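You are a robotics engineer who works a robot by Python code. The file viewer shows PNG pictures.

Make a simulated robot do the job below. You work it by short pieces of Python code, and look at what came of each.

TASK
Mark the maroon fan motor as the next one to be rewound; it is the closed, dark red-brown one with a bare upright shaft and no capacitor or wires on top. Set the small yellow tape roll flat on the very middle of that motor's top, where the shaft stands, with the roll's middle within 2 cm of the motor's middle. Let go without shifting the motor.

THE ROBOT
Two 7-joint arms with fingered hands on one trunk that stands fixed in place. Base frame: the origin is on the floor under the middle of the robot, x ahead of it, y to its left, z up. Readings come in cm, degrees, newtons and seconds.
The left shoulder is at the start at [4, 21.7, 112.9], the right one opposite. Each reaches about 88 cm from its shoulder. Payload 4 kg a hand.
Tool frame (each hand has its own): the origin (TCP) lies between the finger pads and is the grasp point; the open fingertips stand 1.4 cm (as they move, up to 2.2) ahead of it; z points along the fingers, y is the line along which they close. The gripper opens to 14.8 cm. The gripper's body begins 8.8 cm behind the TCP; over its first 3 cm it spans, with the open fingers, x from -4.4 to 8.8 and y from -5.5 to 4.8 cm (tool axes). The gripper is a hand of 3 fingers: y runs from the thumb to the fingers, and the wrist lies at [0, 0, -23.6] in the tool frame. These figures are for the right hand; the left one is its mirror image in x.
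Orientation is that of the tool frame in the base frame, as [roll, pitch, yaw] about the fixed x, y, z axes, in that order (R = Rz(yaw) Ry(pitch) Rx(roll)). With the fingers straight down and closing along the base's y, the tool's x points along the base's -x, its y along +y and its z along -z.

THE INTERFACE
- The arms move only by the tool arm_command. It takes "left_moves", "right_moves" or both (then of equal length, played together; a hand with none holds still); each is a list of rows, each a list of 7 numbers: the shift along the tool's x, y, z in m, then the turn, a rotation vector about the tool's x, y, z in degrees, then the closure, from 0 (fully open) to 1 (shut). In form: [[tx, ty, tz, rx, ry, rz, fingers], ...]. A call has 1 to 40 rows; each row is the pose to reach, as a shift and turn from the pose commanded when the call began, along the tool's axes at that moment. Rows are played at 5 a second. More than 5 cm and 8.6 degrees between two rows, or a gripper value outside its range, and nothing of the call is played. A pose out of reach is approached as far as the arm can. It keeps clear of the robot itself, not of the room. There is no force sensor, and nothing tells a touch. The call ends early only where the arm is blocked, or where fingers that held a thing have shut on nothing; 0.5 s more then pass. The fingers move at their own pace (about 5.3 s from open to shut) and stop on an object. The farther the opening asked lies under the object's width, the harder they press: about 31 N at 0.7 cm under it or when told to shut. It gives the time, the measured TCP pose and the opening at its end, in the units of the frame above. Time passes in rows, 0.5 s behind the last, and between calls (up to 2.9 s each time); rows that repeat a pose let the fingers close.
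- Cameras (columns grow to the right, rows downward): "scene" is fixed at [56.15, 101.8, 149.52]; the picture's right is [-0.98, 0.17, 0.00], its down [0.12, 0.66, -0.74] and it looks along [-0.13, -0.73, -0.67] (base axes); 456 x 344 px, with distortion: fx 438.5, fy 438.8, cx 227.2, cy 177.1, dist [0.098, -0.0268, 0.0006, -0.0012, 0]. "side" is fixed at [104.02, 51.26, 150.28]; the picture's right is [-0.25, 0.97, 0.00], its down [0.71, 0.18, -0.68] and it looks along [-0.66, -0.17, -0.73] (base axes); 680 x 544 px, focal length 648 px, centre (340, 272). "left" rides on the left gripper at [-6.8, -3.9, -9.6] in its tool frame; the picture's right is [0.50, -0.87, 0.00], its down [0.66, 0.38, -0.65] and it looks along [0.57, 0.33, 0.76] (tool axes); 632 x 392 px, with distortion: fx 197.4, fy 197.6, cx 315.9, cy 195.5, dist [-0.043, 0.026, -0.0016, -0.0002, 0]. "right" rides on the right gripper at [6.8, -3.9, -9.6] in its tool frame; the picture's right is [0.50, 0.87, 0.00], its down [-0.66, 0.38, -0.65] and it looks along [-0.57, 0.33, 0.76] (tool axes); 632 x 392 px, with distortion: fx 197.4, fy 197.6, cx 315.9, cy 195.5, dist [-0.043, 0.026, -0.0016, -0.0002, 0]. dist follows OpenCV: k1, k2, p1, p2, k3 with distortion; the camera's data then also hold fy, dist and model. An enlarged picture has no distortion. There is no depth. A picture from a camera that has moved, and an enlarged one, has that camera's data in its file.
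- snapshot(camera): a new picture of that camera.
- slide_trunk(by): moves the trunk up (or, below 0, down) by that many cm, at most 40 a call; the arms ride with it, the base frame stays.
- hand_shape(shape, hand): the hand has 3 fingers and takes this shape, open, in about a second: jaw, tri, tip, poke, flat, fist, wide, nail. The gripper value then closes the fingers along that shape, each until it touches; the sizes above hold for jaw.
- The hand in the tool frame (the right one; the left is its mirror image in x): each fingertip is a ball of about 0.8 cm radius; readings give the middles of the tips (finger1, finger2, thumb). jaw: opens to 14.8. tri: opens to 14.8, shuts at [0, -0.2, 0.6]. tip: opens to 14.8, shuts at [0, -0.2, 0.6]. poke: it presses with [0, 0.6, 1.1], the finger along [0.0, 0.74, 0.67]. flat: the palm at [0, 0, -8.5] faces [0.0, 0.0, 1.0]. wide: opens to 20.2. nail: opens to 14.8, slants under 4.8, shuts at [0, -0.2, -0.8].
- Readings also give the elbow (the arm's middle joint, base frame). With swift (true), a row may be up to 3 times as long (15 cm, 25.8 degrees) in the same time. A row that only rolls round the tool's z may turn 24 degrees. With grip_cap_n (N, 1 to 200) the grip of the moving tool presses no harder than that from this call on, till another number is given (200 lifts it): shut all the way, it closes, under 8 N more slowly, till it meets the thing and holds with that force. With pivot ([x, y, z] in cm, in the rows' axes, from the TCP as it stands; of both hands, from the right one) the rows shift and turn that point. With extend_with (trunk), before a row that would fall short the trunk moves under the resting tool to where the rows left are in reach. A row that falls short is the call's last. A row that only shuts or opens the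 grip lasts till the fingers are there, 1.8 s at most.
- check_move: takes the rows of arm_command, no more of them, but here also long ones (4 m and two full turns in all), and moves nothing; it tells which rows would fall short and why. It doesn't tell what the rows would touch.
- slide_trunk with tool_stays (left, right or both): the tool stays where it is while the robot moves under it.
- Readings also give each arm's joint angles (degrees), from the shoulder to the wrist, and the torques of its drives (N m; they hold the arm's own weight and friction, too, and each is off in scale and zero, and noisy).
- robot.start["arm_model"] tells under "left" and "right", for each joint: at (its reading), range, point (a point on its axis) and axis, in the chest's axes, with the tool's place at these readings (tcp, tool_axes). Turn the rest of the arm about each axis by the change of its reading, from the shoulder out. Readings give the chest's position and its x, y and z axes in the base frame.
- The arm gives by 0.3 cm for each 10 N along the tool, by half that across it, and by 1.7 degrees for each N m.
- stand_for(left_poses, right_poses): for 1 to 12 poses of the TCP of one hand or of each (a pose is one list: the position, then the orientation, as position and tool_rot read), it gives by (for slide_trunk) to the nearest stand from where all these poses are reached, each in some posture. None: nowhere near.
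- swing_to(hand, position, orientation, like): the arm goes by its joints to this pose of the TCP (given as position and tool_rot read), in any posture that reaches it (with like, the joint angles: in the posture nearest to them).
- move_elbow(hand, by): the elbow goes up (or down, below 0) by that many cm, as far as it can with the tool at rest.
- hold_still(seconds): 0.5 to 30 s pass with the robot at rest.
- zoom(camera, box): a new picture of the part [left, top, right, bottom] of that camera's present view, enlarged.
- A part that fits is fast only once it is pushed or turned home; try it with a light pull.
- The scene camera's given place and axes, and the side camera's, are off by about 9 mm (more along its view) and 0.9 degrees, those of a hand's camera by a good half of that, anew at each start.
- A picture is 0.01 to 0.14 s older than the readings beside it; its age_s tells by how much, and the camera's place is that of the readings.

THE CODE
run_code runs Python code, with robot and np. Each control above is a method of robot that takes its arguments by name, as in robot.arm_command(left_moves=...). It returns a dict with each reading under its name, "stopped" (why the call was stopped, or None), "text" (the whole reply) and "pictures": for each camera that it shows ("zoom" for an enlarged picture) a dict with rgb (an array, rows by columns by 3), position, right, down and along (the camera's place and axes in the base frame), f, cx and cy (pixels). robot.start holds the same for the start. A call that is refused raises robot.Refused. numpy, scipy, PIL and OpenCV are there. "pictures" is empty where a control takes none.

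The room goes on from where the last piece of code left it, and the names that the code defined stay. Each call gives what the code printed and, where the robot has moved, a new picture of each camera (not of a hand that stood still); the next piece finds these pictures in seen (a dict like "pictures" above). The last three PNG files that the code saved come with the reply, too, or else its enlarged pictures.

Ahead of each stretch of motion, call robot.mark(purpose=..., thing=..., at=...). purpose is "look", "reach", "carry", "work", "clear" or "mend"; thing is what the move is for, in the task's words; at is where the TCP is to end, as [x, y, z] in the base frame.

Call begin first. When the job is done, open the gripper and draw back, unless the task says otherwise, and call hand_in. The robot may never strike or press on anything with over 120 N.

Request:
begin()

```text
The code runs in /workdir/runs/start0.
clock: 0.0
left_position: [30.82, 46.09, 106.68]
left_tool_rot: [-179.9, -0.1, -180.0]
left_grip_width: 14.78
left_shape: jaw
left_fingertips: [[-7.04, 4.13, 0.6], [7.07, 4.1, 0.62], [-0.03, -8.16, 0.66]]
left_joint angles: [98.8, -3.6, 62.8, 115.9, 12.8, 143.0, 95.5]
left_joint torques: [11.9, -0.08, -6.78, -1.05, -0.02, -0.04, -0.21]
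left_elbow: [40.05, 22.07, 119.59]
right_position: [45.23, 1.57, 101.37]
right_tool_rot: [-180.0, 0.0, -180.0]
right_grip_width: 14.79
right_shape: jaw
right_fingertips: [[7.07, 4.06, 0.65], [-7.03, 4.07, 0.62], [-0.06, -8.21, 0.56]]
right_joint angles: [102.8, 11.2, -84.6, 94.9, -117.3, 119.1, 134.8]
right_joint torques: [18.86, 2.07, 5.68, -1.39, 0.05, 0.0, 0.1]
right_elbow: [39.39, -25.81, 121.23]
trunk travel left (down, up): [-29.9, 20.7]
chest position: [0.58, 0.14, 112.78]
chest axes: [[1.0, 0.0004, -0.0047], [-0.0004, 1.0, -0.001], [0.0047, 0.001, 1.0]]
at 0 s; pictures: scene, right, left, side
```

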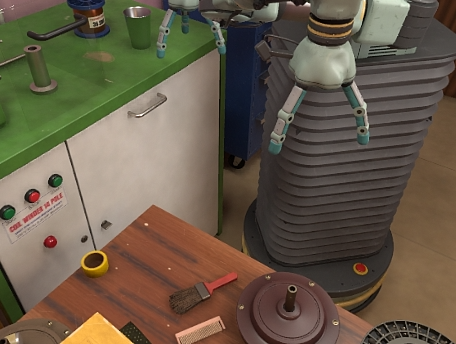

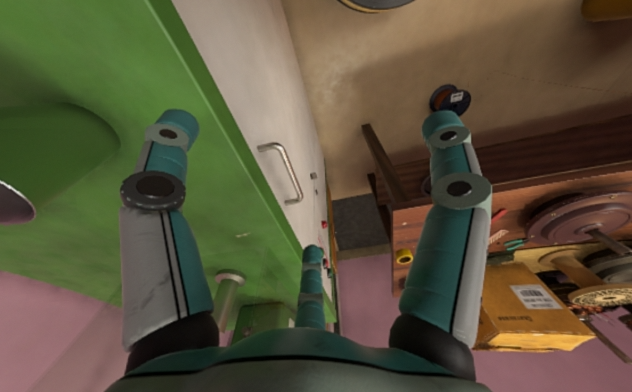

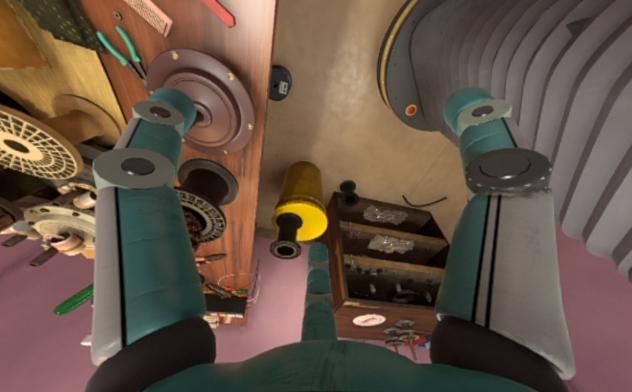

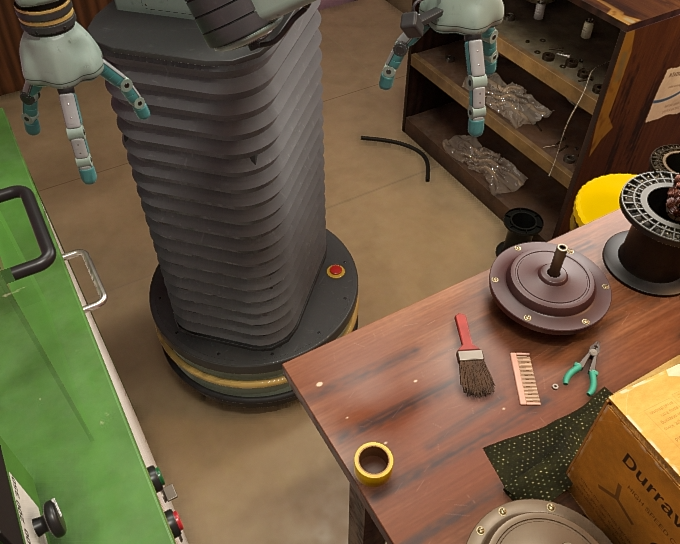

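```python
from PIL import Image
import json
S=robot.start
print(S.keys())
for k,p in S['pictures'].items():
    print(k,{a:(b if a!='rgb' else b.shape) for a,b in p.items()})
print(S['arm_model'])
Z={}
Z['side_t']=robot.zoom(camera='side',box=[330,420,430,500])['pictures']['zoom']
Z['side_m']=robot.zoom(camera='side',box=[470,220,630,348])['pictures']['zoom']
Z['scene_t']=robot.zoom(camera='scene',box=[56,234,136,294])['pictures']['zoom']
Z['scene_m']=robot.zoom(camera='scene',box=[222,250,350,344])['pictures']['zoom']
for k,p in Z.items():
    print(k,{a:(b if a!='rgb' else b.shape) for a,b in p.items()})
    Image.fromarray(p['rgb']).save(k+'.png')
```

```text
dict_keys(['stopped', 'text', 'clock', 'left_position', 'left_tool_rot', 'left_grip_width', 'left_shape', 'left_fingertips', 'left_joint angles', 'left_joint torques', 'left_elbow', 'right_position', 'right_tool_rot', 'right_grip_width', 'right_shape', 'right_fingertips', 'right_joint angles', 'right_joint torques', 'right_elbow', 'trunk travel left (down, up)', 'chest position', 'chest axes', 'pictures', 'arm_model'])
scene {'position': array([ 56.15, 101.8 , 149.52]), 'right': array([-0.9847,  0.174 ,  0.    ]), 'down': array([ 0.1172,  0.6633, -0.7391]), 'along': array([-0.1286, -0.7279, -0.6736]), 'f': 438.5, 'cx': 227.2, 'cy': 177.1, 'fy': 438.8, 'dist': array([ 0.098 , -0.0268,  0.0006, -0.0012,  0.    ]), 'model': 'radial', 'age_s': 0.029, 'rgb': (344, 456, 3)}
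right {'position': array([ 38.58,  -2.57, 110.92]), 'right': array([-0.4985,  0.867 ,  0.0014]), 'down': array([0.6563, 0.3762, 0.654 ]), 'along': array([ 0.5665,  0.3269, -0.7565]), 'f': 197.4, 'cx': 315.9, 'cy': 195.5, 'fy': 197.6, 'dist': array([-0.043 ,  0.026 , -0.0016, -0.0002,  0.    ]), 'model': 'radial', 'age_s': 0.035, 'rgb': (392, 632, 3)}
left {'position': array([ 37.53,  42.13, 116.21]), 'right': array([-0.4999, -0.8661,  0.001 ]), 'down': array([-0.655 ,  0.3787,  0.6539]), 'along': array([-0.5667,  0.3262, -0.7566]), 'f': 197.4, 'cx': 315.9, 'cy': 195.5, 'fy': 197.6, 'dist': array([-0.043 ,  0.026 , -0.0016, -0.0002,  0.    ]), 'model': 'radial', 'age_s': 0.045, 'rgb': (392, 632, 3)}
side {'position': array([104.02,  51.26, 150.28]), 'right': array([-0.2514,  0.9679,  0.    ]), 'down': array([ 0.7087,  0.1841, -0.6811]), 'along': array([-0.6592, -0.1713, -0.7322]), 'f': 647.8, 'cx': 340.0, 'cy': 272.0, 'age_s': 0.042, 'rgb': (544, 680, 3)}
{'left': {'at': [98.76, -3.55, 62.8, 115.94, 12.81, 143.04, 95.5], 'range': [[-66.0, 170.0], [-23.0, 147.0], [-147.0, 147.0], [2.0, 144.0], [-164.0, 164.0], [-164.0, 164.0], [-172.0, 172.0]], 'point': [[3.47, 14.53, 0.11], [3.47, 21.55, 0.12], [14.27, 20.87, 1.84], [39.42, 21.95, 7.22], [38.09, 30.28, 11.33], [29.65, 45.86, 17.87], [29.7, 45.87, 12.37]], 'axis': [[0.0, -1.0, -0.001], [-0.1569, -0.0009, 0.9876], [-0.9857, 0.0621, -0.1566], [-0.1675, -0.4571, 0.8735], [0.4468, -0.825, -0.3461], [-0.0868, -0.8624, 0.4987], [-0.0083, -0.0009, 1.0]], 'slides': [False, False, False, False, False, False, False], 'tcp': [29.85, 45.89, -5.7], 'tool_axes': [[-1.0, -0.0004, -0.0083], [-0.0004, 1.0, 0.0009], [0.0083, 0.0009, -1.0]]}, 'right': {'at': [102.83, 11.17, -84.57, 94.94, -117.33, 119.11, 134.77], 'range': [[-66.0, 170.0], [-23.0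, 147.0], [-147.0, 147.0], [2.0, 144.0], [-164.0, 164.0], [-164.0, 164.0], [-172.0, 172.0]], 'point': [[3.47, -14.75, 0.09], [3.47, -21.76, 0.08], [13.94, -23.89, 2.51], [38.87, -25.91, 8.6], [42.52, -17.44, 10.34], [44.1, 1.25, 12.55], [44.15, 1.26, 7.05]], 'axis': [[0.0, -1.0, -0.001], [0.2265, 0.0009, -0.974], [0.9556, -0.1939, 0.2221], [-0.2434, -0.0937, 0.9654], [0.0835, 0.9896, 0.1171], [-0.6049, 0.6161, -0.5044], [0.0088, 0.0018, -1.0]], 'slides': [False, False, False, False, False, False, False], 'tcp': [44.31, 1.29, -11.01], 'tool_axes': [[-1.0, 0.0009, -0.0088], [0.0009, 1.0, 0.0018], [0.0088, 0.0018, -1.0]]}}
side_t {'position': array([104.02,  51.26, 150.28]), 'right': array([-0.2514,  0.9679,  0.    ]), 'down': array([ 0.7087,  0.1841, -0.6811]), 'along': array([-0.6592, -0.1713, -0.7322]), 'f': 4405.2, 'cx': 68.0, 'cy': -1006.4, 'age_s': 0.042, 'rgb': (544, 680, 3)}
side_m {'position': array([104.02,  51.26, 150.28]), 'right': array([-0.2514,  0.9679,  0.    ]), 'down': array([ 0.7087,  0.1841, -0.6811]), 'along': array([-0.6592, -0.1713, -0.7322]), 'f': 2753.3, 'cx': -552.5, 'cy': 221.0, 'age_s': 0.042, 'rgb': (544, 680, 3)}
scene_t {'position': array([ 56.15, 101.8 , 149.52]), 'right': array([-0.9847,  0.174 ,  0.    ]), 'down': array([ 0.1172,  0.6633, -0.7391]), 'along': array([-0.1286, -0.7279, -0.6736]), 'f': 2551.6, 'cx': 979.9, 'cy': -325.2, 'age_s': 0.029, 'rgb': (347, 456, 3)}
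scene_m {'position': array([ 56.15, 101.8 , 149.52]), 'right': array([-0.9847,  0.174 ,  0.    ]), 'down': array([ 0.1172,  0.6633, -0.7391]), 'along': array([-0.1286, -0.7279, -0.6736]), 'f': 1575.5, 'cx': 18.6, 'cy': -251.8, 'age_s': 0.029, 'rgb': (347, 456, 3)}
at 0 s; pictures: side_m.png, scene_t.png, scene_m.png
```

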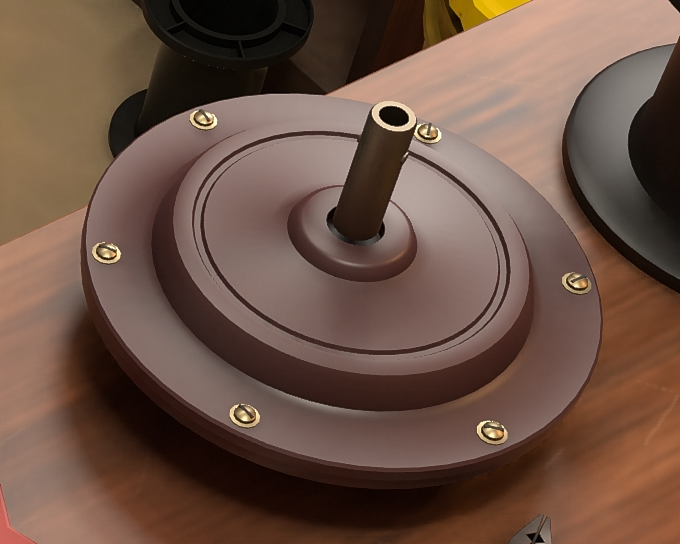

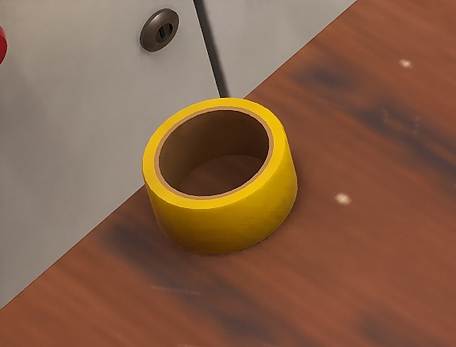

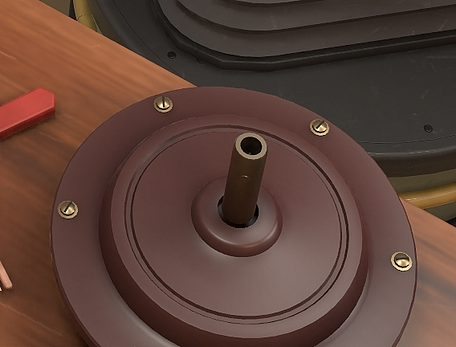

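View /workdir/runs/start0/side_t.png

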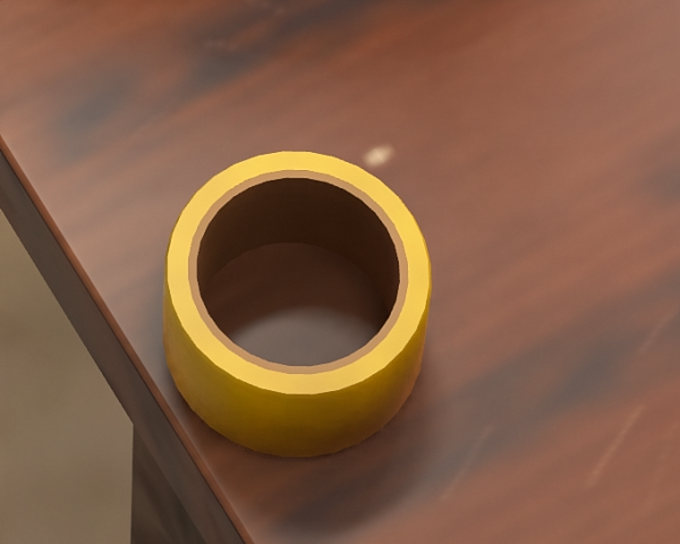

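```python
import cv2
def ray(p,uv):
    u,v=uv
    if 'dist' in p:
        K=np.array([[p['f'],0,p['cx']],[0,p['fy'],p['cy']],[0,0,1]])
        x,y=cv2.undistortPointsIter(np.array([[[u,v]]],float),K,np.array(p['dist']),None,None,(3,100,1e-9))[0,0]
    else:
        x=(u-p['cx'])/p['f'];y=(v-p['cy'])/p['f']
    d=x*np.array(p['right'])+y*np.array(p['down'])+np.array(p['along'])
    return np.array(p['position'],float),d/np.linalg.norm(d)
def tri(*obs):
    A=np.zeros((3,3));b=np.zeros(3);rs=[ray(p,uv) for p,uv in obs]
    for o,d in rs:
        M=np.eye(3)-np.outer(d,d);A+=M;b+=M@o
    X=np.linalg.solve(A,b)
    return X.round(2),[round(float(np.linalg.norm(np.cross(X-o,d))),2) for o,d in rs]
def proj(p,X):
    X=np.atleast_2d(X)-p['position']
    c=np.stack([X@p['right'],X@p['down'],X@p['along']],1)
    if 'dist' in p:
        K=np.array([[p['f'],0,p['cx']],[0,p['fy'],p['cy']],[0,0,1]])
        return cv2.projectPoints(c,np.zeros(3),np.zeros(3),K,np.array(p['dist']))[0][:,0]
    return np.stack([c[:,0]/c[:,2]*p['f']+p['cx'],c[:,1]/c[:,2]*p['f']+p['cy']],1)
def onz(p,uv,z):
    o,d=ray(p,uv);return o+d*(z-o[2])/d[2]
print('tape top',tri((Z['side_t'],(298.5,272)),(Z['scene_t'],(214,153))))
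print('shaft top',tri((Z['side_m'],(394,116)),(Z['scene_m'],(251,146))))
print('shaft base',tri((Z['side_m'],(356,224)),(Z['scene_m'],(238,211))))
for a,b in [((106,252),(163,103)),((203,119),(319,127)),((427,132),(401,261)),((244,414),(68,209))]:
    print('screw',tri((Z['side_m'],a),(Z['scene_m'],b)))
P=S['pictures']
print('corner',tri((P['side'],(284,364)),(P['scene'],(153,205))))
Z['left_m']=robot.zoom(camera='left',box=[120,30,290,170])['pictures']['zoom']
Z['right_t']=robot.zoom(camera='right',box=[370,230,450,285])['pictures']['zoom']
Z['right_m']=robot.zoom(camera='right',box=[500,175,632,275])['pictures']['zoom']
for k in ['left_m','right_t','right_m']:
    p=Z[k]
    print(k,{a:(b if a!='rgb' else b.shape) for a,b in p.items()})
    Image.fromarray(p['rgb']).save(k+'.png')
```

```text
tape top (array([71.07, 47.07, 82.94]), [1.0, 1.0])
shaft top (array([38.99, 64.58, 90.34]), [0.46, 0.46])
shaft base (array([39.07, 64.67, 85.42]), [0.58, 0.58])
screw (array([40.65, 57.18, 83.7 ]), [0.58, 0.58])
screw (array([33.38, 59.79, 83.49]), [0.53, 0.53])
screw (array([31.84, 67.28, 83.25]), [0.54, 0.54])
screw (array([46.4 , 62.03, 83.59]), [0.68, 0.68])
corner (array([59.93, 32.76, 80.95]), [0.86, 0.86])
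left_m {'position': array([ 37.53,  42.13, 116.21]), 'right': array([-0.4999, -0.8661,  0.001 ]), 'down': array([-0.655 ,  0.3787,  0.6539]), 'along': array([-0.5667,  0.3262, -0.7566]), 'f': 541.1, 'cx': 624.2, 'cy': 459.2, 'age_s': 0.045, 'rgb': (389, 632, 3)}
right_t {'position': array([ 38.58,  -2.57, 110.92]), 'right': array([-0.4985,  0.867 ,  0.0014]), 'down': array([0.6563, 0.3762, 0.654 ]), 'along': array([ 0.5665,  0.3269, -0.7565]), 'f': 1355.0, 'cx': -340.0, 'cy': -238.0, 'age_s': 0.035, 'rgb': (389, 632, 3)}
right_m {'position': array([ 38.58,  -2.57, 110.92]), 'right': array([-0.4985,  0.867 ,  0.0014]), 'down': array([0.6563, 0.3762, 0.654 ]), 'along': array([ 0.5665,  0.3269, -0.7565]), 'f': 755.1, 'cx': -622.4, 'cy': 78.7, 'age_s': 0.035, 'rgb': (389, 632, 3)}
at 0 s; pictures: left_m.png, right_t.png, right_m.png
```

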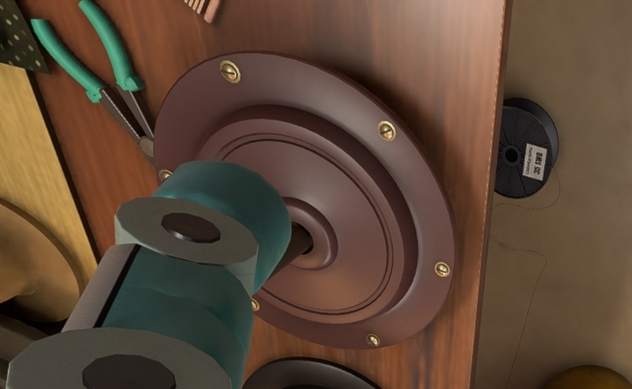

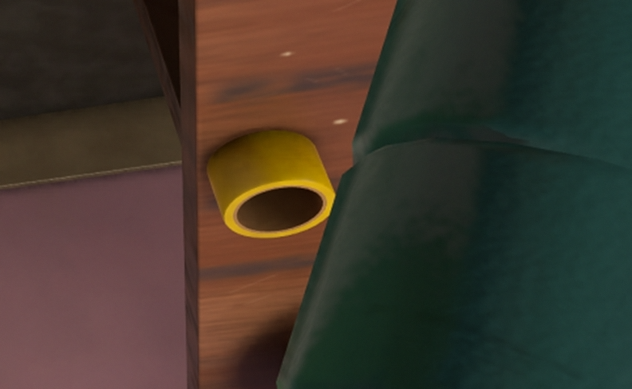

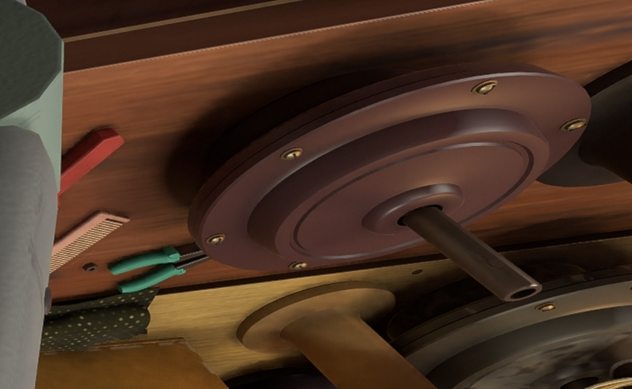

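```python
from scipy.spatial.transform import Rotation as Rot
def Rm(rpy): return Rot.from_euler('xyz',rpy,degrees=True).as_matrix()
def tips(r,h):
    return np.array(r[h+'_position'])+np.array(r[h+'_fingertips'])@Rm(r[h+'_tool_rot']).T
Z['side_L']=robot.zoom(camera='side',box=[360,20,520,148])['pictures']['zoom']
Z['side_R']=robot.zoom(camera='side',box=[5,70,165,198])['pictures']['zoom']
Z['scene_L']=robot.zoom(camera='scene',box=[255,70,385,168])['pictures']['zoom']
Z['scene_R']=robot.zoom(camera='scene',box=[140,0,240,75])['pictures']['zoom']
def draw(p,pts,col=(255,0,0),r=2):
    im=p['rgb'].copy()
    for q in proj(p,pts):
        cv2.circle(im,(int(round(q[0])),int(round(q[1]))),r,col,-1)
    return im
ims=[]
for k,h in [('side_L','left'),('side_R','right'),('scene_L','left'),('scene_R','right')]:
    print(k,proj(Z[k],tips(S,h)).round(1))
    ims.append(draw(Z[k],tips(S,h)))
Image.fromarray(ims[0]).save('a.png');Image.fromarray(ims[1]).save('b.png');Image.fromarray(np.hstack(ims[2:])).save('c.png')
```

```text
side_L [[479.8 457.9]
 [531.7 202.2]
 [ 97.4 268.2]]
side_R [[555.3 187.8]
 [327.3 459. ]
 [ 84.5 255.4]]
scene_L [[104.9 283. ]
 [404.2 248.7]
 [173.4 118.5]]
scene_R [[416.1 234.7]
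 [145.5 256.4]
 [251.6 143.5]]
at 0 s; pictures: a.png, b.png, c.png
```

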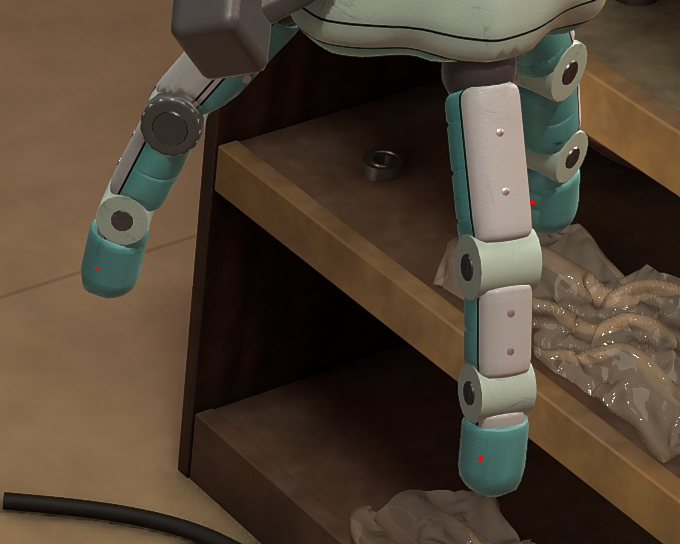

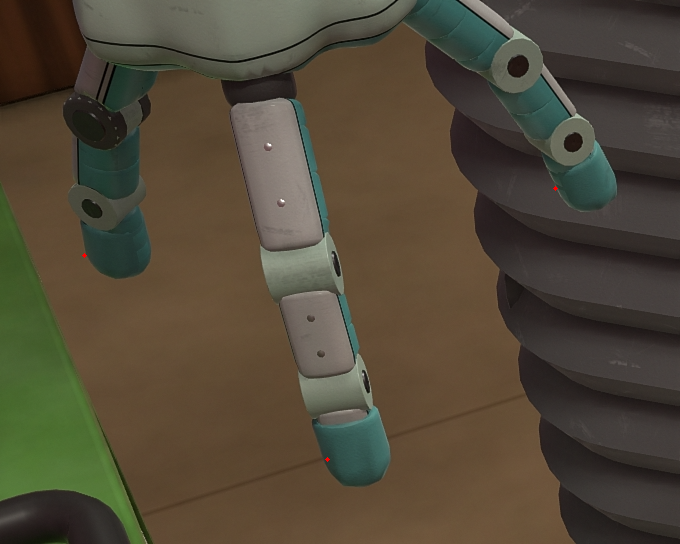

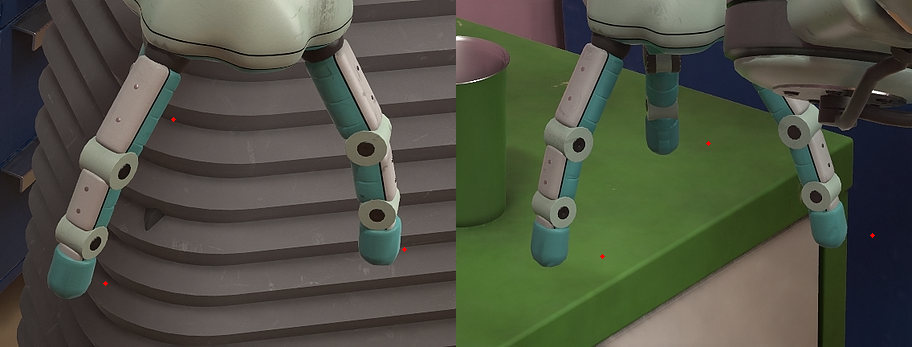

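```python
from scipy.optimize import least_squares
cams=['side','scene','left','right']
def corr(p,c):
    q=dict(p)
    B=np.stack([p['right'],p['down'],p['along']],1)
    u,_,vt=np.linalg.svd(B);B=u@vt
    B2=B@Rot.from_rotvec(np.radians(c[3:6])).as_matrix()
    q['position']=np.array(p['position'])+B@c[:3]
    q['right'],q['down'],q['along']=B2.T
    return q
tl,tr=tips(S,'left'),tips(S,'right')
known=[('side',Z['side_L'],tl[0],(492,465),4),('side',Z['side_L'],tl[1],(551,205),4),('side',Z['side_L'],tl[2],(110,271),4),
('side',Z['side_R'],tr[0],(588,182),4),('side',Z['side_R'],tr[1],(358,455),4),('side',Z['side_R'],tr[2],(119,249),4),
('scene',Z['scene_L'],tl[0],(70,278),3),('scene',Z['scene_L'],tl[1],(379,245),3),
('scene',Z['scene_R'],tr[0],(373,231),3),('scene',Z['scene_R'],tr[1],(92,250),3),('scene',Z['scene_R'],tr[2],(206,139),3)]
def o(k,uv,s=1.5): return (k.split('_')[0],Z[k],uv,s)
Z['side_0']=P['side'];Z['scene_0']=P['scene'];Z['left_0']=P['left'];Z['right_0']=P['right']
pts={'A':[o('side_m',(106,252)),o('scene_m',(163,103)),o('left_m',(386,130)),o('right_m',(292,154))],
'B':[o('side_m',(203,119)),o('scene_m',(319,127)),o('left_m',(442,269)),o('right_m',(484,89))],
'C':[o('side_m',(427,132)),o('scene_m',(401,261)),o('left_m',(373,340)),o('right_m',(574,124))],
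'D':[o('side_m',(244,414)),o('scene_m',(68,209)),o('left_m',(230,71)),o('right_m',(214,240))],
'E':[o('side_m',(492,431)),o('left_m',(165,176),3),o('right_m',(297,265),3)],
'F':[o('side_m',(577,282)),o('left_m',(253,304),3)],
'shaft':[o('side_m',(394,116)),o('scene_m',(251,146)),o('right_m',(523,293))],
'base':[o('side_m',(356,224),3),o('scene_m',(238,211),3),o('right_m',(421,215),3)],
'tape':[o('side_t',(298.5,272)),o('scene_t',(214,153)),o('right_t',(279,209))],
'speck':[o('side_t',(378,155)),o('scene_t',(342,199)),o('right_t',(339,121))],
'corner':[o('side_0',(284,364),1),o('scene_0',(153,205),1)],
}
def BA():
    names=list(pts)
    X0=np.concatenate([np.zeros(24)]+[tri(*[(p,uv) for _,p,uv,_ in pts[n]])[0] for n in names])
    def f(x):
        C={c:x[6*i:6*i+6] for i,c in enumerate(cams)}
        r=[]
        for c in cams:
            s=1 if c in('side','scene') else .55
            r+=list(C[c]/(s*np.array([.5,.5,.8,.55,.55,.55])))
        for c,p,X,uv,s in known: r+=list((proj(corr(p,C[c]),X)[0]-uv)/s)
        for i,n in enumerate(names):
            for c,p,uv,s in pts[n]: r+=list((proj(corr(p,C[c]),x[24+3*i:27+3*i])[0]-uv)/s)
        return np.array(r)
    s=least_squares(f,X0,loss='soft_l1',f_scale=2)
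    cov=np.linalg.inv(s.jac.T@s.jac);sd=np.sqrt(np.diag(cov))
    C={c:s.x[6*i:6*i+6] for i,c in enumerate(cams)}
    X={n:s.x[24+3*i:27+3*i] for i,n in enumerate(names)}
    for c in cams: print(c,C[c].round(2))
    for i,n in enumerate(names): print(n,X[n].round(2),sd[24+3*i:27+3*i].round(2))
    print('res',s.fun[24:].round(1))
    return C,X
C,X=BA()
print(proj(corr(P['left'],C['left']),tl),proj(P['left'],tl))
im=draw(corr(P['left'],C['left']),tl)
Image.fromarray(cv2.resize(im,None,fx=2,fy=2)).save('a.png')
```

```text
side [-0.15 -0.14 -0.89 -0.21 -0.24 -0.29]
scene [ 0.33  0.62  1.89  0.47  1.12 -0.1 ]
left [-0.3   0.18  0.13 -0.11 -0.17 -0.15]
right [ 0.29 -0.06 -0.43 -0.2   0.22 -0.42]
A [38.99 56.65 82.41] [0.14 0.1  0.14]
B [31.75 59.32 82.39] [0.14 0.11 0.14]
C [30.33 66.94 82.36] [0.15 0.13 0.15]
D [44.89 61.6  82.42] [0.14 0.11 0.14]
E [43.62 69.22 82.5 ] [0.17 0.13 0.18]
F [36.18 71.96 82.29] [0.22 0.15 0.22]
shaft [37.58 64.29 89.5 ] [0.14 0.11 0.13]
base [37.59 64.32 84.49] [0.17 0.13 0.17]
tape [69.53 46.02 80.58] [0.14 0.1  0.17]
speck [65.78 46.73 78.22] [0.14 0.1  0.17]
corner [57.94 31.01 78.24] [0.22 0.19 0.34]
res [ 0.6 -0.9 -0.9  0.4  1.6 -0.  -1.   0.7  0.4 -0.5  0.1  0.2  0.7  0.4
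 -0.7  0.2 -0.5 -0.3  1.2 -0.1 -0.4 -0.3 -0.1 -0.1 -0.5  0.3  0.2  0.4
 -0.   0.2  0.2  0.1 -0.4 -0.2 -0.4 -0.2  0.3 -0.6  0.  -0.2  0.8 -0.1
  0.  -0.2 -0.6  0.3 -0.1  0.3 -0.6 -0.1 -0.2 -0.   0.9 -0.8 -0.1  0.1
  0.2  0.2  0.1  0.4 -0.   0.  -0.1  0.1 -0.  -0.3 -0.1  0.2 -0.1 -0.
  0.2 -0.2  0.1 -0.2 -0.4 -0.1 -0.  -0.2 -0.1  0.4 -0.3  0.2 -0.1  0.3
  0.5 -0.2  0.3  0.3  0.1  0.2  0.2 -0.3]
[[183.01215129 117.42444978]
 [318.45975329 252.64319621]
 [458.34883678 116.18830389]] [[178.12645484 122.53721398]
 [314.80299862 254.59170999]
 [449.73027714 120.91261038]]
at 0 s; pictures: a.png
```

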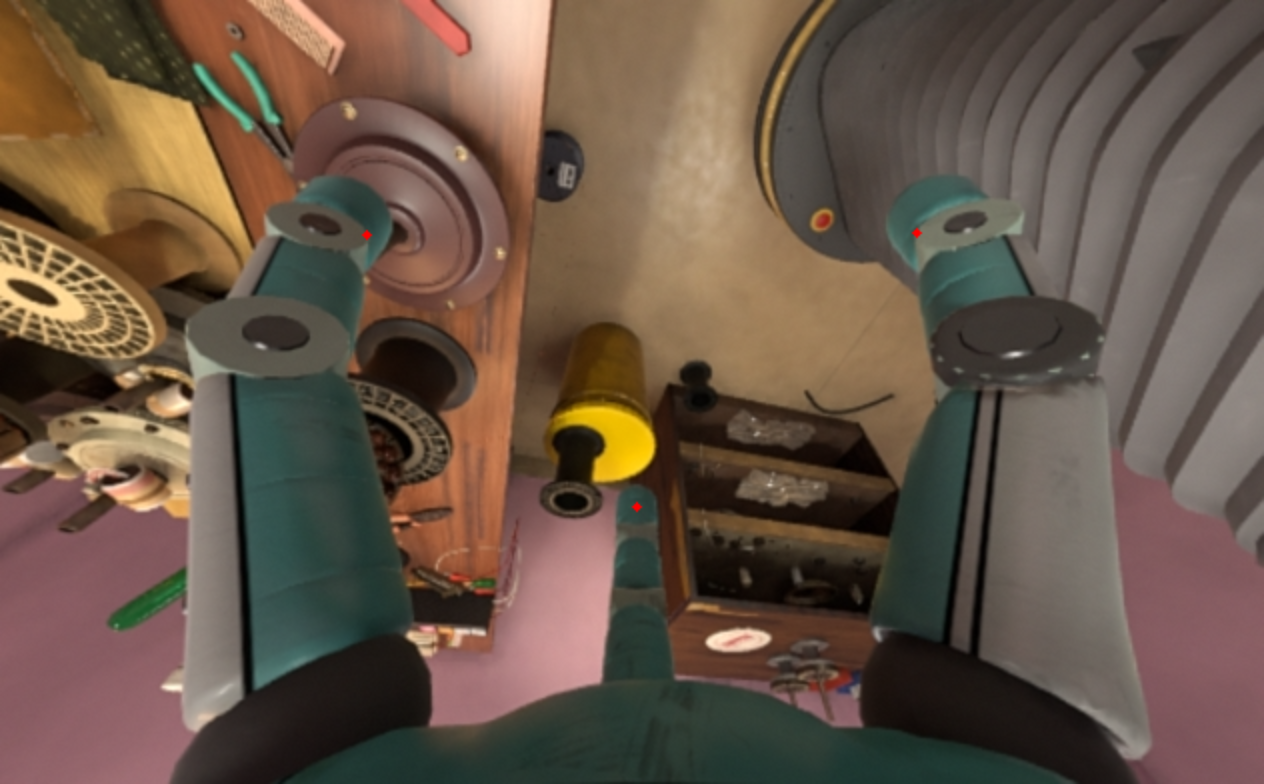

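```python
st=corr(Z['side_t'],C['side']);sm=corr(Z['side_m'],C['side'])
zt=X['tape'][2]
print('outer',np.linalg.norm(onz(st,(167,272),zt)-onz(st,(430,272),zt)),np.linalg.norm(onz(st,(298,151),zt)-onz(st,(298,394),zt)))
print('inner',np.linalg.norm(onz(st,(197,272),zt)-onz(st,(400,272),zt)))
a=onz(st,(298,394),zt)
for h in (2.2,2.3,2.4,2.5,2.6): print(h,proj(st,a-[0,0,h]))
print('shaft d',np.linalg.norm(onz(sm,(372,114),89.5)-onz(sm,(416,118),89.5)))
print('hub d',np.linalg.norm(onz(sm,(288,226),84.1)-onz(sm,(417,240),84.1)))
sd=corr(P['side'],C['side']);sc=corr(P['scene'],C['scene'])
for n,uv in dict(boxbase=(568,475),spool=(655,262),motor2=(535,540),brush=(470,360),pliers=(585,370)).items(): print(n,onz(sd,uv,78.2).round(1))
cur=S
def rows_from(p0,R0,poses,grips):
    return [list(R0.T@(np.array(p)-p0)/100)+list(Rot.from_matrix(R0.T@R).as_rotvec(degrees=True))+[float(g)] for (p,R),g in zip(poses,grips)]
p0=np.array(S['left_position']);R0=Rm(S['left_tool_rot'])
Rdown=np.diag([-1.,1,-1])
def Rt(tilt,az,yaw):
    a=np.radians(az);ax=np.array([np.sin(a),-np.cos(a),0])
    return Rot.from_rotvec(ax*np.radians(tilt)).as_matrix()@Rot.from_euler('z',yaw,degrees=True).as_matrix()@Rdown
print(Rt(15,20,0)[:,2])
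for yaw in (-10,50,-70):
  for tilt in (10,13,15,17,20):
    R=Rt(tilt,20.4,yaw);p=np.array([69.5,46,79.9])-R[:,2]*0.8
    r=robot.check_move(left_moves=rows_from(p0,R0,[(p+[0,0,8],R),(p,R)],[.5,.5]))
    e=list(Rot.from_matrix(R).as_euler('xyz',degrees=True))
    s=robot.stand_for(left_poses=[list(p)+e])
    print(yaw,tilt,r['text'],'|',s['text'])
```

```text
outer 4.514388982335155 4.481259078744734
inner 3.4844903550496067
2.2 [[293.05191126 450.92063416]]
2.3 [[292.83201162 453.45026278]]
2.4 [[292.61253781 455.97499289]]
2.5 [[292.39348858 458.49483871]]
2.6 [[292.17486272 461.00981441]]
shaft d 1.3575874692076153
hub d 4.159367994893145
boxbase [64.3 68.5 78.2]
spool [24.9 80.6 78.2]
motor2 [73.  65.2 78.2]
brush [50.7 55.2 78.2]
pliers [48.4 70.3 78.2]
[ 0.24321035  0.08852133 -0.96592583]
-10 10 left hand would fall short: row 1, 2 (row 1: joint 7 at its end (1 is at the shoulder); short by 6.1 cm and 2.0 degrees; no clear posture reaches the last pose from here; it does with the tool turned by [17.0, -25.0, 1.0] degrees about the base axes; with extend_with the robot looks for a place from which the rows are in reach)
left fingertips at the last pose, as now bent (base frame): [[77.0, 48.7, 81.7], [63.2, 51.2, 79.6], [68.1, 37.9, 79.5]] | by: None
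-10 13 left hand would fall short: row 1, 2 (row 1: joint 7 at its end (1 is at the shoulder); short by 5.6 cm and 2.0 degrees; the last pose is in reach with the trunk moved by -5.0 cm; with extend_with the robot looks for a place from which the rows are in reach)
left fingertips at the last pose, as now bent (base frame): [[76.9, 48.7, 82.1], [63.2, 51.2, 79.4], [68.1, 37.9, 79.3]] | by: None
-10 15 left hand would fall short: row 1, 2 (row 1: joint 7 at its end (1 is at the shoulder); short by 5.3 cm and 2.0 degrees; another posture of the arm reaches the last pose; with extend_with the robot looks for a place from which the rows are in reach)
left fingertips at the last pose, as now bent (base frame): [[76.8, 48.6, 82.4], [63.3, 51.2, 79.2], [68.1, 37.9, 79.2]] | by: None
-10 17 left hand would fall short: row 1, 2 (row 1: joint 7 at its end (1 is at the shoulder); short by 5.1 cm and 2.0 degrees; another posture of the arm reaches the last pose; with extend_with the robot looks for a place from which the rows are in reach)
left fingertips at the last pose, as now bent (base frame): [[76.8, 48.6, 82.7], [63.3, 51.3, 79.1], [68.2, 37.9, 79.0]] | by: None
-10 20 left hand would fall short: row 1, 2 (row 1: joint 7 at its end (1 is at the shoulder); short by 4.7 cm and 2.0 degrees; another posture of the arm reaches the last pose; with extend_with the robot looks for a place from which the rows are in reach)
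left fingertips at the last pose, as now bent (base frame): [[76.6, 48.6, 83.1], [63.3, 51.3, 78.9], [68.2, 37.9, 78.8]] | by: None
50 10 left hand would fall short: row 1, 2 (row 1: joint 6, 7 at its end (1 is at the shoulder); short by 14.0 cm and 16.0 degrees; no clear posture reaches the last pose from here; it does with the tool turned by [23.0, -19.0, 3.0] degrees about the base axes; with extend_with the robot looks for a place from which the rows are in reach)
left fingertips at the last pose, as now bent (base frame): [[70.8, 54.0, 81.0], [61.8, 43.2, 78.8], [75.6, 40.7, 81.0]] | by: None
50 13 left hand would fall short: row 1, 2 (row 1: joint 6, 7 at its end (1 is at the shoulder); short by 13.9 cm and 16.0 degrees; the last pose is in reach with the trunk moved by -5.0 cm; with extend_with the robot looks for a place from which the rows are in reach)
left fingertips at the last pose, as now bent (base frame): [[70.7, 54.0, 81.2], [61.9, 43.2, 78.4], [75.6, 40.6, 81.2]] | by: None
50 15 left hand would fall short: row 1, 2 (row 1: joint 6, 7 at its end (1 is at the shoulder); short by 13.8 cm and 17.0 degrees; another posture of the arm reaches the last pose; with extend_with the robot looks for a place from which the rows are in reach)
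left fingertips at the last pose, as now bent (base frame): [[70.7, 54.0, 81.4], [62.0, 43.2, 78.1], [75.6, 40.6, 81.3]] | by: None
50 17 left hand would fall short: row 1, 2 (row 1: joint 6, 7 at its end (1 is at the shoulder); short by 13.7 cm and 17.0 degrees; another posture of the arm reaches the last pose; with extend_with the robot looks for a place from which the rows are in reach)
left fingertips at the last pose, as now bent (base frame): [[70.6, 53.9, 81.5], [62.0, 43.2, 77.9], [75.5, 40.6, 81.5]] | by: None
50 20 left hand would fall short: row 1, 2 (row 1: joint 6, 7 at its end (1 is at the shoulder); short by 13.7 cm and 17.0 degrees; another posture of the arm reaches the last pose; with extend_with the robot looks for a place from which the rows are in reach)
left fingertips at the last pose, as now bent (base frame): [[70.6, 53.9, 81.7], [62.2, 43.3, 77.4], [75.4, 40.6, 81.7]] | by: None
-70 10 left hand would fall short: row 1, 2 (row 1: the arm is stretched; short by 1.2 cm and 2.0 degrees; no clear posture reaches the last pose from here; it does with the tool turned by [27.0, -13.0, 4.0] degrees about the base axes; with extend_with the robot looks for a place from which the rows are in reach)
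left fingertips at the last pose, as now bent (base frame): [[75.6, 40.7, 81.0], [70.8, 54.0, 81.0], [61.8, 43.2, 78.8]] | by: None
-70 13 every row is in reach
left fingertips at the last pose, as now bent (base frame): [[75.6, 40.6, 81.2], [70.7, 54.0, 81.2], [61.9, 43.2, 78.4]] | by: None
-70 15 every row is in reach
left fingertips at the last pose, as now bent (base frame): [[75.6, 40.6, 81.3], [70.7, 54.0, 81.4], [62.0, 43.2, 78.1]] | by: None
-70 17 every row is in reach
left fingertips at the last pose, as now bent (base frame): [[75.5, 40.6, 81.5], [70.6, 53.9, 81.5], [62.0, 43.2, 77.9]] | by: None
-70 20 every row is in reach
left fingertips at the last pose, as now bent (base frame): [[75.4, 40.6, 81.7], [70.6, 53.9, 81.7], [62.2, 43.3, 77.4]] | by: None
at 0 s; pictures: scene, side
```

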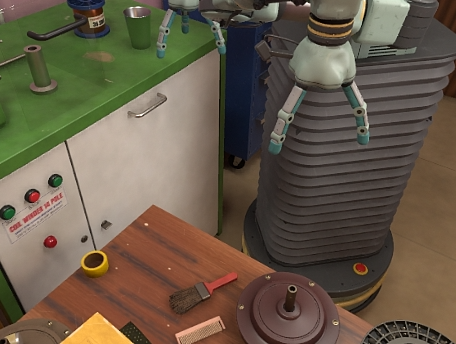

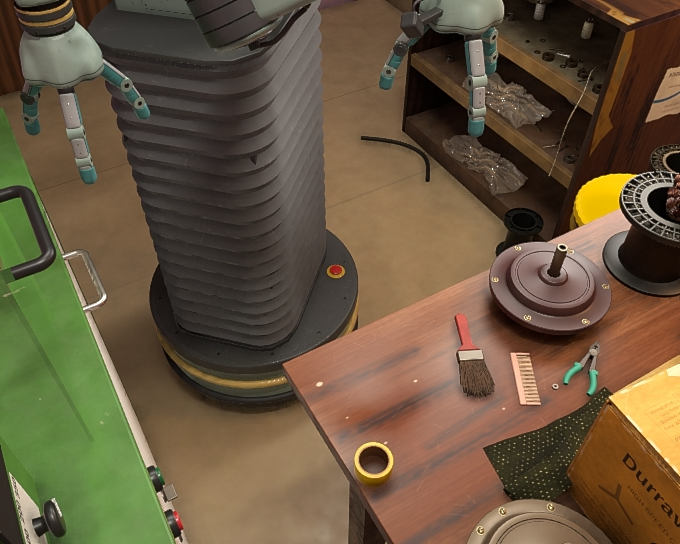

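```python
from scipy.spatial.transform import Slerp
cmd_p=p0.copy();cmd_R=R0.copy();cmd_g=0.
def ease(n): return (1-np.cos(np.pi*np.arange(1,n+1)/n))/2
def slerp(Ra,Rb,s): return Slerp([0,1],Rot.from_matrix([Ra,Rb]))(np.clip(s,0,1)).as_matrix()
def line(p,R,n):
    s=ease(n);Rs=slerp(cmd_R,R,s)
    return [(cmd_p+(np.array(p)-cmd_p)*t,Rr) for t,Rr in zip(s,Rs)]
def play(poses,grips,check=True,**kw):
    global cmd_p,cmd_R,cmd_g,cur
    if np.isscalar(grips): grips=[grips]*len(poses)
    rows=rows_from(cmd_p,cmd_R,poses,grips)
    rows=[[float(v) for v in r] for r in rows]
    if check:
        t=robot.check_move(left_moves=rows)['text']
        if not t.startswith('every row'): print('NOT PLAYED',t);return
    cur=robot.arm_command(left_moves=rows,**kw)
    cmd_p,cmd_R=np.array(poses[-1][0],float),poses[-1][1];cmd_g=grips[-1]
    print(cur['text']);print('stopped',cur['stopped'],'cmd',cmd_p.round(2),Rot.from_matrix(cmd_R).as_euler('xyz',degrees=True).round(1))
Rg=Rt(14.5,20.4,-69.6)
pre=np.array([68.6,45.65,86.5])
robot.mark(purpose='reach',thing='small yellow tape roll',at=[69.3,45.9,80.6])
play(line(pre,Rg,17),0.5)
```

```text
clock: 4.8
left_position: [68.44, 45.59, 86.57]
left_tool_rot: [165.4, 0.1, 110.4]
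left_grip_width: 7.33
left_shape: jaw
left_fingertips: [[-3.78, 2.2, 0.52], [3.81, 2.16, 0.6], [0.06, -4.43, 0.54]]
left_joint angles: [74.0, 7.6, 46.9, 41.7, 104.5, 109.7, 128.7]
left_joint torques: [15.84, 2.72, -3.2, 2.65, -0.03, -0.09, -0.23]
left_elbow: [39.07, 28.44, 104.8]
right_position: [45.25, 1.52, 101.35]
right_tool_rot: [-179.9, -0.1, -180.0]
right_grip_width: 14.79
right_shape: jaw
right_fingertips: [[7.07, 4.06, 0.65], [-7.03, 4.07, 0.62], [-0.06, -8.21, 0.56]]
right_joint angles: [102.8, 11.2, -84.6, 95.1, -117.4, 119.1, 134.9]
right_joint torques: [18.42, 1.39, 6.18, -1.12, 0.09, 0.04, 0.17]
right_elbow: [39.37, -26.01, 121.41]
left joints allow a turn about the tool's z of: [320.0, -40.0]
trunk travel left (down, up): [-29.9, 20.7]
chest position: [0.66, 0.16, 112.92]
chest axes: [[1.0, 0.0, -0.0053], [0.0, 1.0, -0.001], [0.0053, 0.001, 1.0]]
stopped None cmd [68.6  45.65 86.5 ] [165.5   0.  110.4]
at 5 s; pictures: scene, left, side
```

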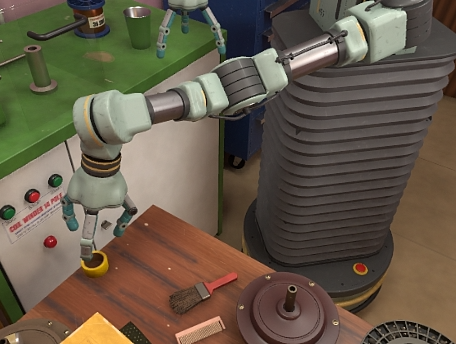

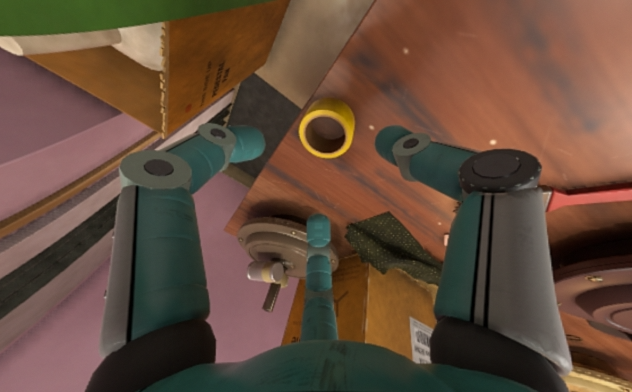

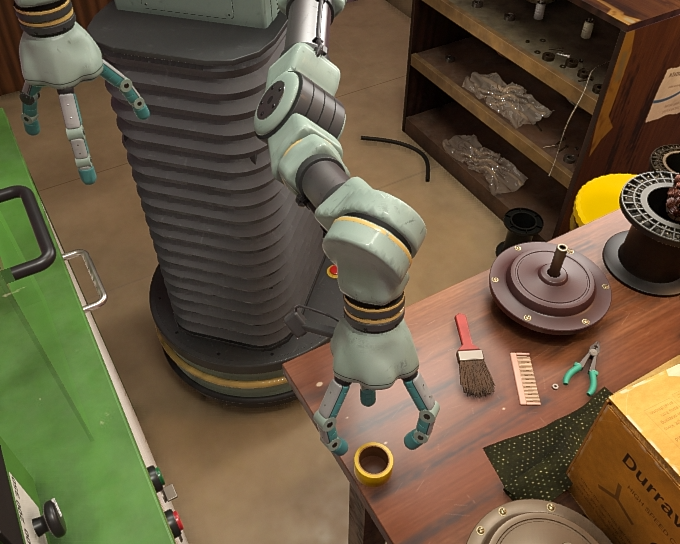

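```python
R1=cur
Z['left_t1']=robot.zoom(camera='left',box=[220,80,420,260])['pictures']['zoom']
Z['side_t1']=robot.zoom(camera='side',box=[300,372,450,492])['pictures']['zoom']
Z['scene_t1']=robot.zoom(camera='scene',box=[40,195,160,285])['pictures']['zoom']
t1=tips(R1,'left');print(t1)
def circ(c,r,R=np.eye(3),n=24):
    a=np.linspace(0,2*np.pi,n,endpoint=False)
    return np.array(c)+np.stack([r*np.cos(a),r*np.sin(a),0*a],1)@R.T
for k in ['left_t1','side_t1','scene_t1']:
    p=corr(Z[k],C[k.split('_')[0]])
    print(k,p['rgb'].shape,p['f'],proj(p,t1).round(1),proj(p,X['tape']),proj(p,X['speck']))
    im=draw(p,np.vstack([t1,circ(X['tape'],2.25),X['tape']]),r=1)
    Image.fromarray(cv2.resize(im,None,fx=2,fy=2)).save(k+'.png')
```

```text
[[71.87586036 42.83494893 86.62794108]
 [69.21287593 49.94230175 86.52719467]
 [64.52958086 44.19669051 84.93066757]]
left_t1 (389, 632, 3) 421.1 [[178.8 151. ]
 [317.5 310.3]
 [464.3 151.5]] [[325.00597323 130.15924113]] [[424.44915388 111.25569217]]
side_t1 (544, 680, 3) 2936.8 [[192.9 337.4]
 [506.2 311.3]
 [316.  129.9]] [[334.92323921 398.75197304]] [[387.85090467 321.30544143]]
scene_t1 (347, 456, 3) 1702.6 [[130.6 126.1]
 [182.7 237.6]
 [294.  150.5]] [[202.96828736 251.26649239]] [[288.93811097 281.38728704]]
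at 5 s; pictures: left_t1.png, side_t1.png, scene_t1.png
```

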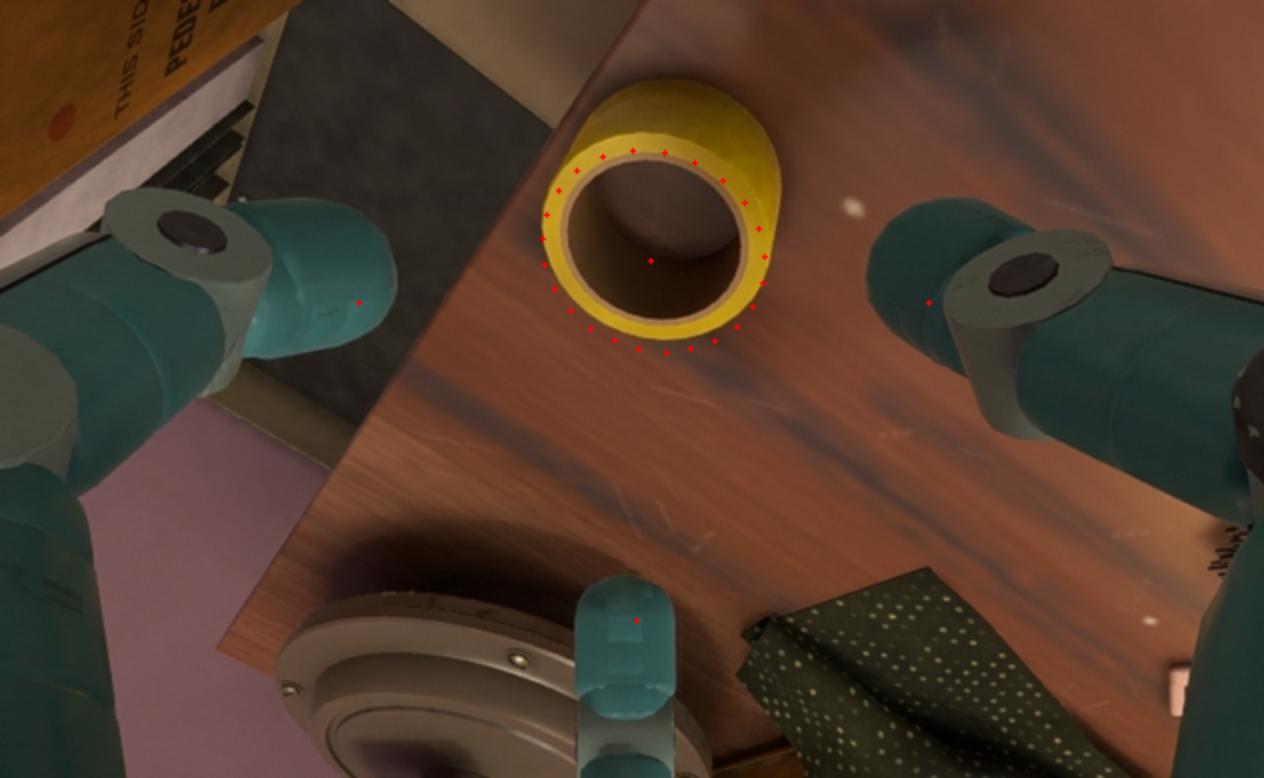

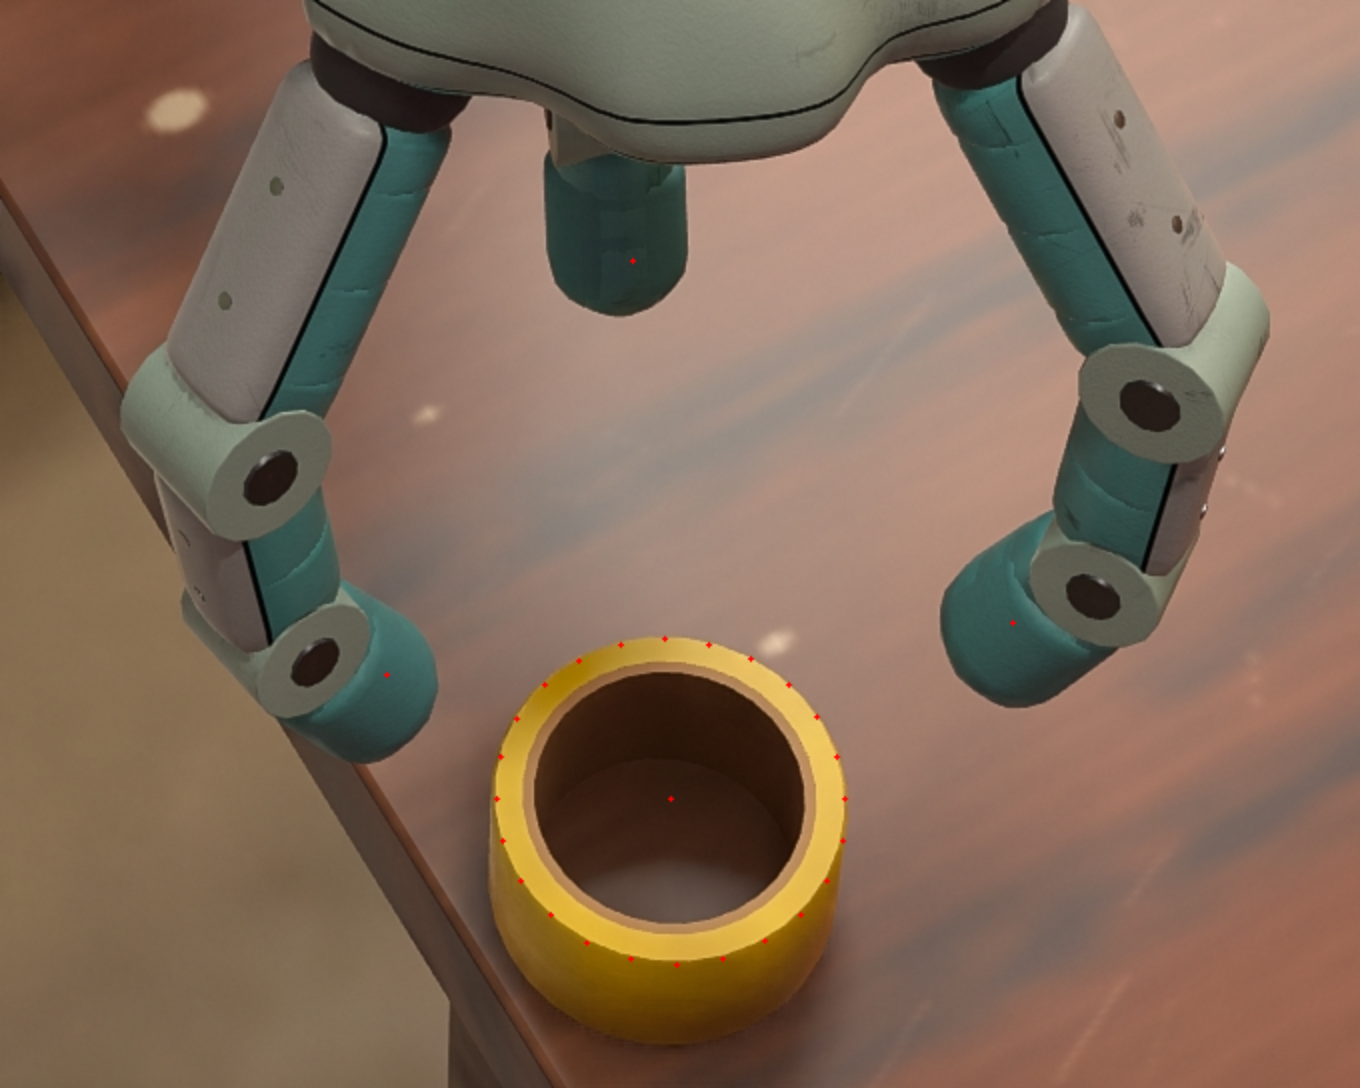

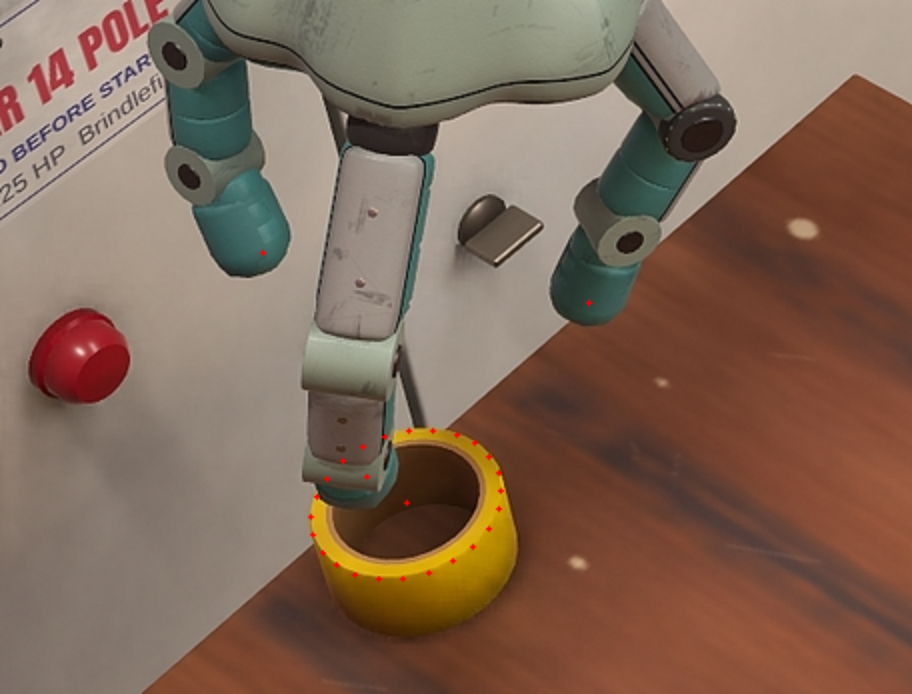

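```python
h=lambda u,v:(u/2,v/2)
known+=[('left',Z['left_t1'],t1[0],h(333,274),4),('left',Z['left_t1'],t1[1],h(626,622),3),('left',Z['left_t1'],t1[2],h(935,275),4),
('side',Z['side_t1'],t1[0],h(369,692),4),('side',Z['side_t1'],t1[1],h(1012,636),4),('side',Z['side_t1'],t1[2],h(617,250),4),
('scene',Z['scene_t1'],t1[0],h(248,237),3),('scene',Z['scene_t1'],t1[2],h(591,287),3)]
pts['tape'].append(o('left_t1',(325.5,123),2));pts['speck'].append(o('left_t1',h(854,207),2))
pts['speck2']=[o('side_t1',h(176,110)),o('scene_t1',h(802,229))]
pts['speck3']=[o('side_t1',h(426,414)),o('scene_t1',h(661,382)),o('right_t',(287,54)),('left',seen['left'],(405.5,50.5),1)]
C,X=BA()
```

```text
side [ 0.18 -0.19 -0.82 -0.23 -0.43 -0.38]
scene [ 0.26  0.88  1.84  0.61  1.24 -0.37]
left [-0.09  0.44  0.5   0.22 -0.34 -0.11]
right [ 0.31 -0.13 -0.42 -0.12  0.28 -0.53]
A [38.77 56.65 82.26] [0.08 0.07 0.11]
B [31.53 59.3  82.25] [0.09 0.08 0.12]
C [30.1  66.92 82.22] [0.1  0.09 0.13]
D [44.68 61.62 82.26] [0.08 0.08 0.11]
E [43.4  69.25 82.35] [0.12 0.1  0.15]
F [35.97 71.95 82.16] [0.19 0.12 0.21]
shaft [37.37 64.29 89.37] [0.09 0.08 0.11]
base [37.37 64.33 84.35] [0.13 0.11 0.15]
tape [69.37 46.1  80.41] [0.06 0.05 0.09]
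speck [65.62 46.8  78.04] [0.06 0.05 0.09]
corner [57.8  31.02 78.07] [0.19 0.18 0.32]
speck2 [59.58 36.53 78.02] [0.08 0.07 0.14]
speck3 [63.48 41.33 78.06] [0.06 0.05 0.1 ]
res [ 0.4 -0.7 -0.7  0.4  1.5 -0.  -1.   0.5  0.1 -0.7  0.2 -0.   0.3  0.
 -1.3  0.4 -0.5 -0.2  1.2 -0.5 -0.2 -0.3  0.4  0.9  0.1 -1.3 -1.2  0.7
  0.8 -1.7 -1.1 -1.1  0.9  1.6  1.1  1.2 -1.6  1.3 -0.2 -0.3 -0.2  0.5
 -0.   0.   0.   0.   0.2 -0.1 -0.4 -0.  -0.4 -0.5  0.3 -0.7  0.1 -0.3
  0.6 -0.1  0.1 -0.  -0.6  0.3 -0.2  0.3 -0.3 -0.1 -0.4 -0.   1.  -0.8
 -0.1  0.2  0.2  0.4  0.2  0.5 -0.1  0.  -0.1  0.2 -0.1 -0.1  0.2  0.1
 -0.2  0.2  0.2 -0.1  0.2 -0.2 -0.4 -0.  -0.   0.  -0.1  0.  -0.1  0.2
  0.4 -0.  -0.1  0.4  0.4 -0.3  0.4  0.1  0.1  0.1  0.1  0.1  0.1 -0.2
  0.1  0.1  0.1 -0.2  0.1  0.2 -0.1 -0.2 -0.3  0.1  0.5  0.1]
at 5 s; pictures: none, as the robot has not moved
```

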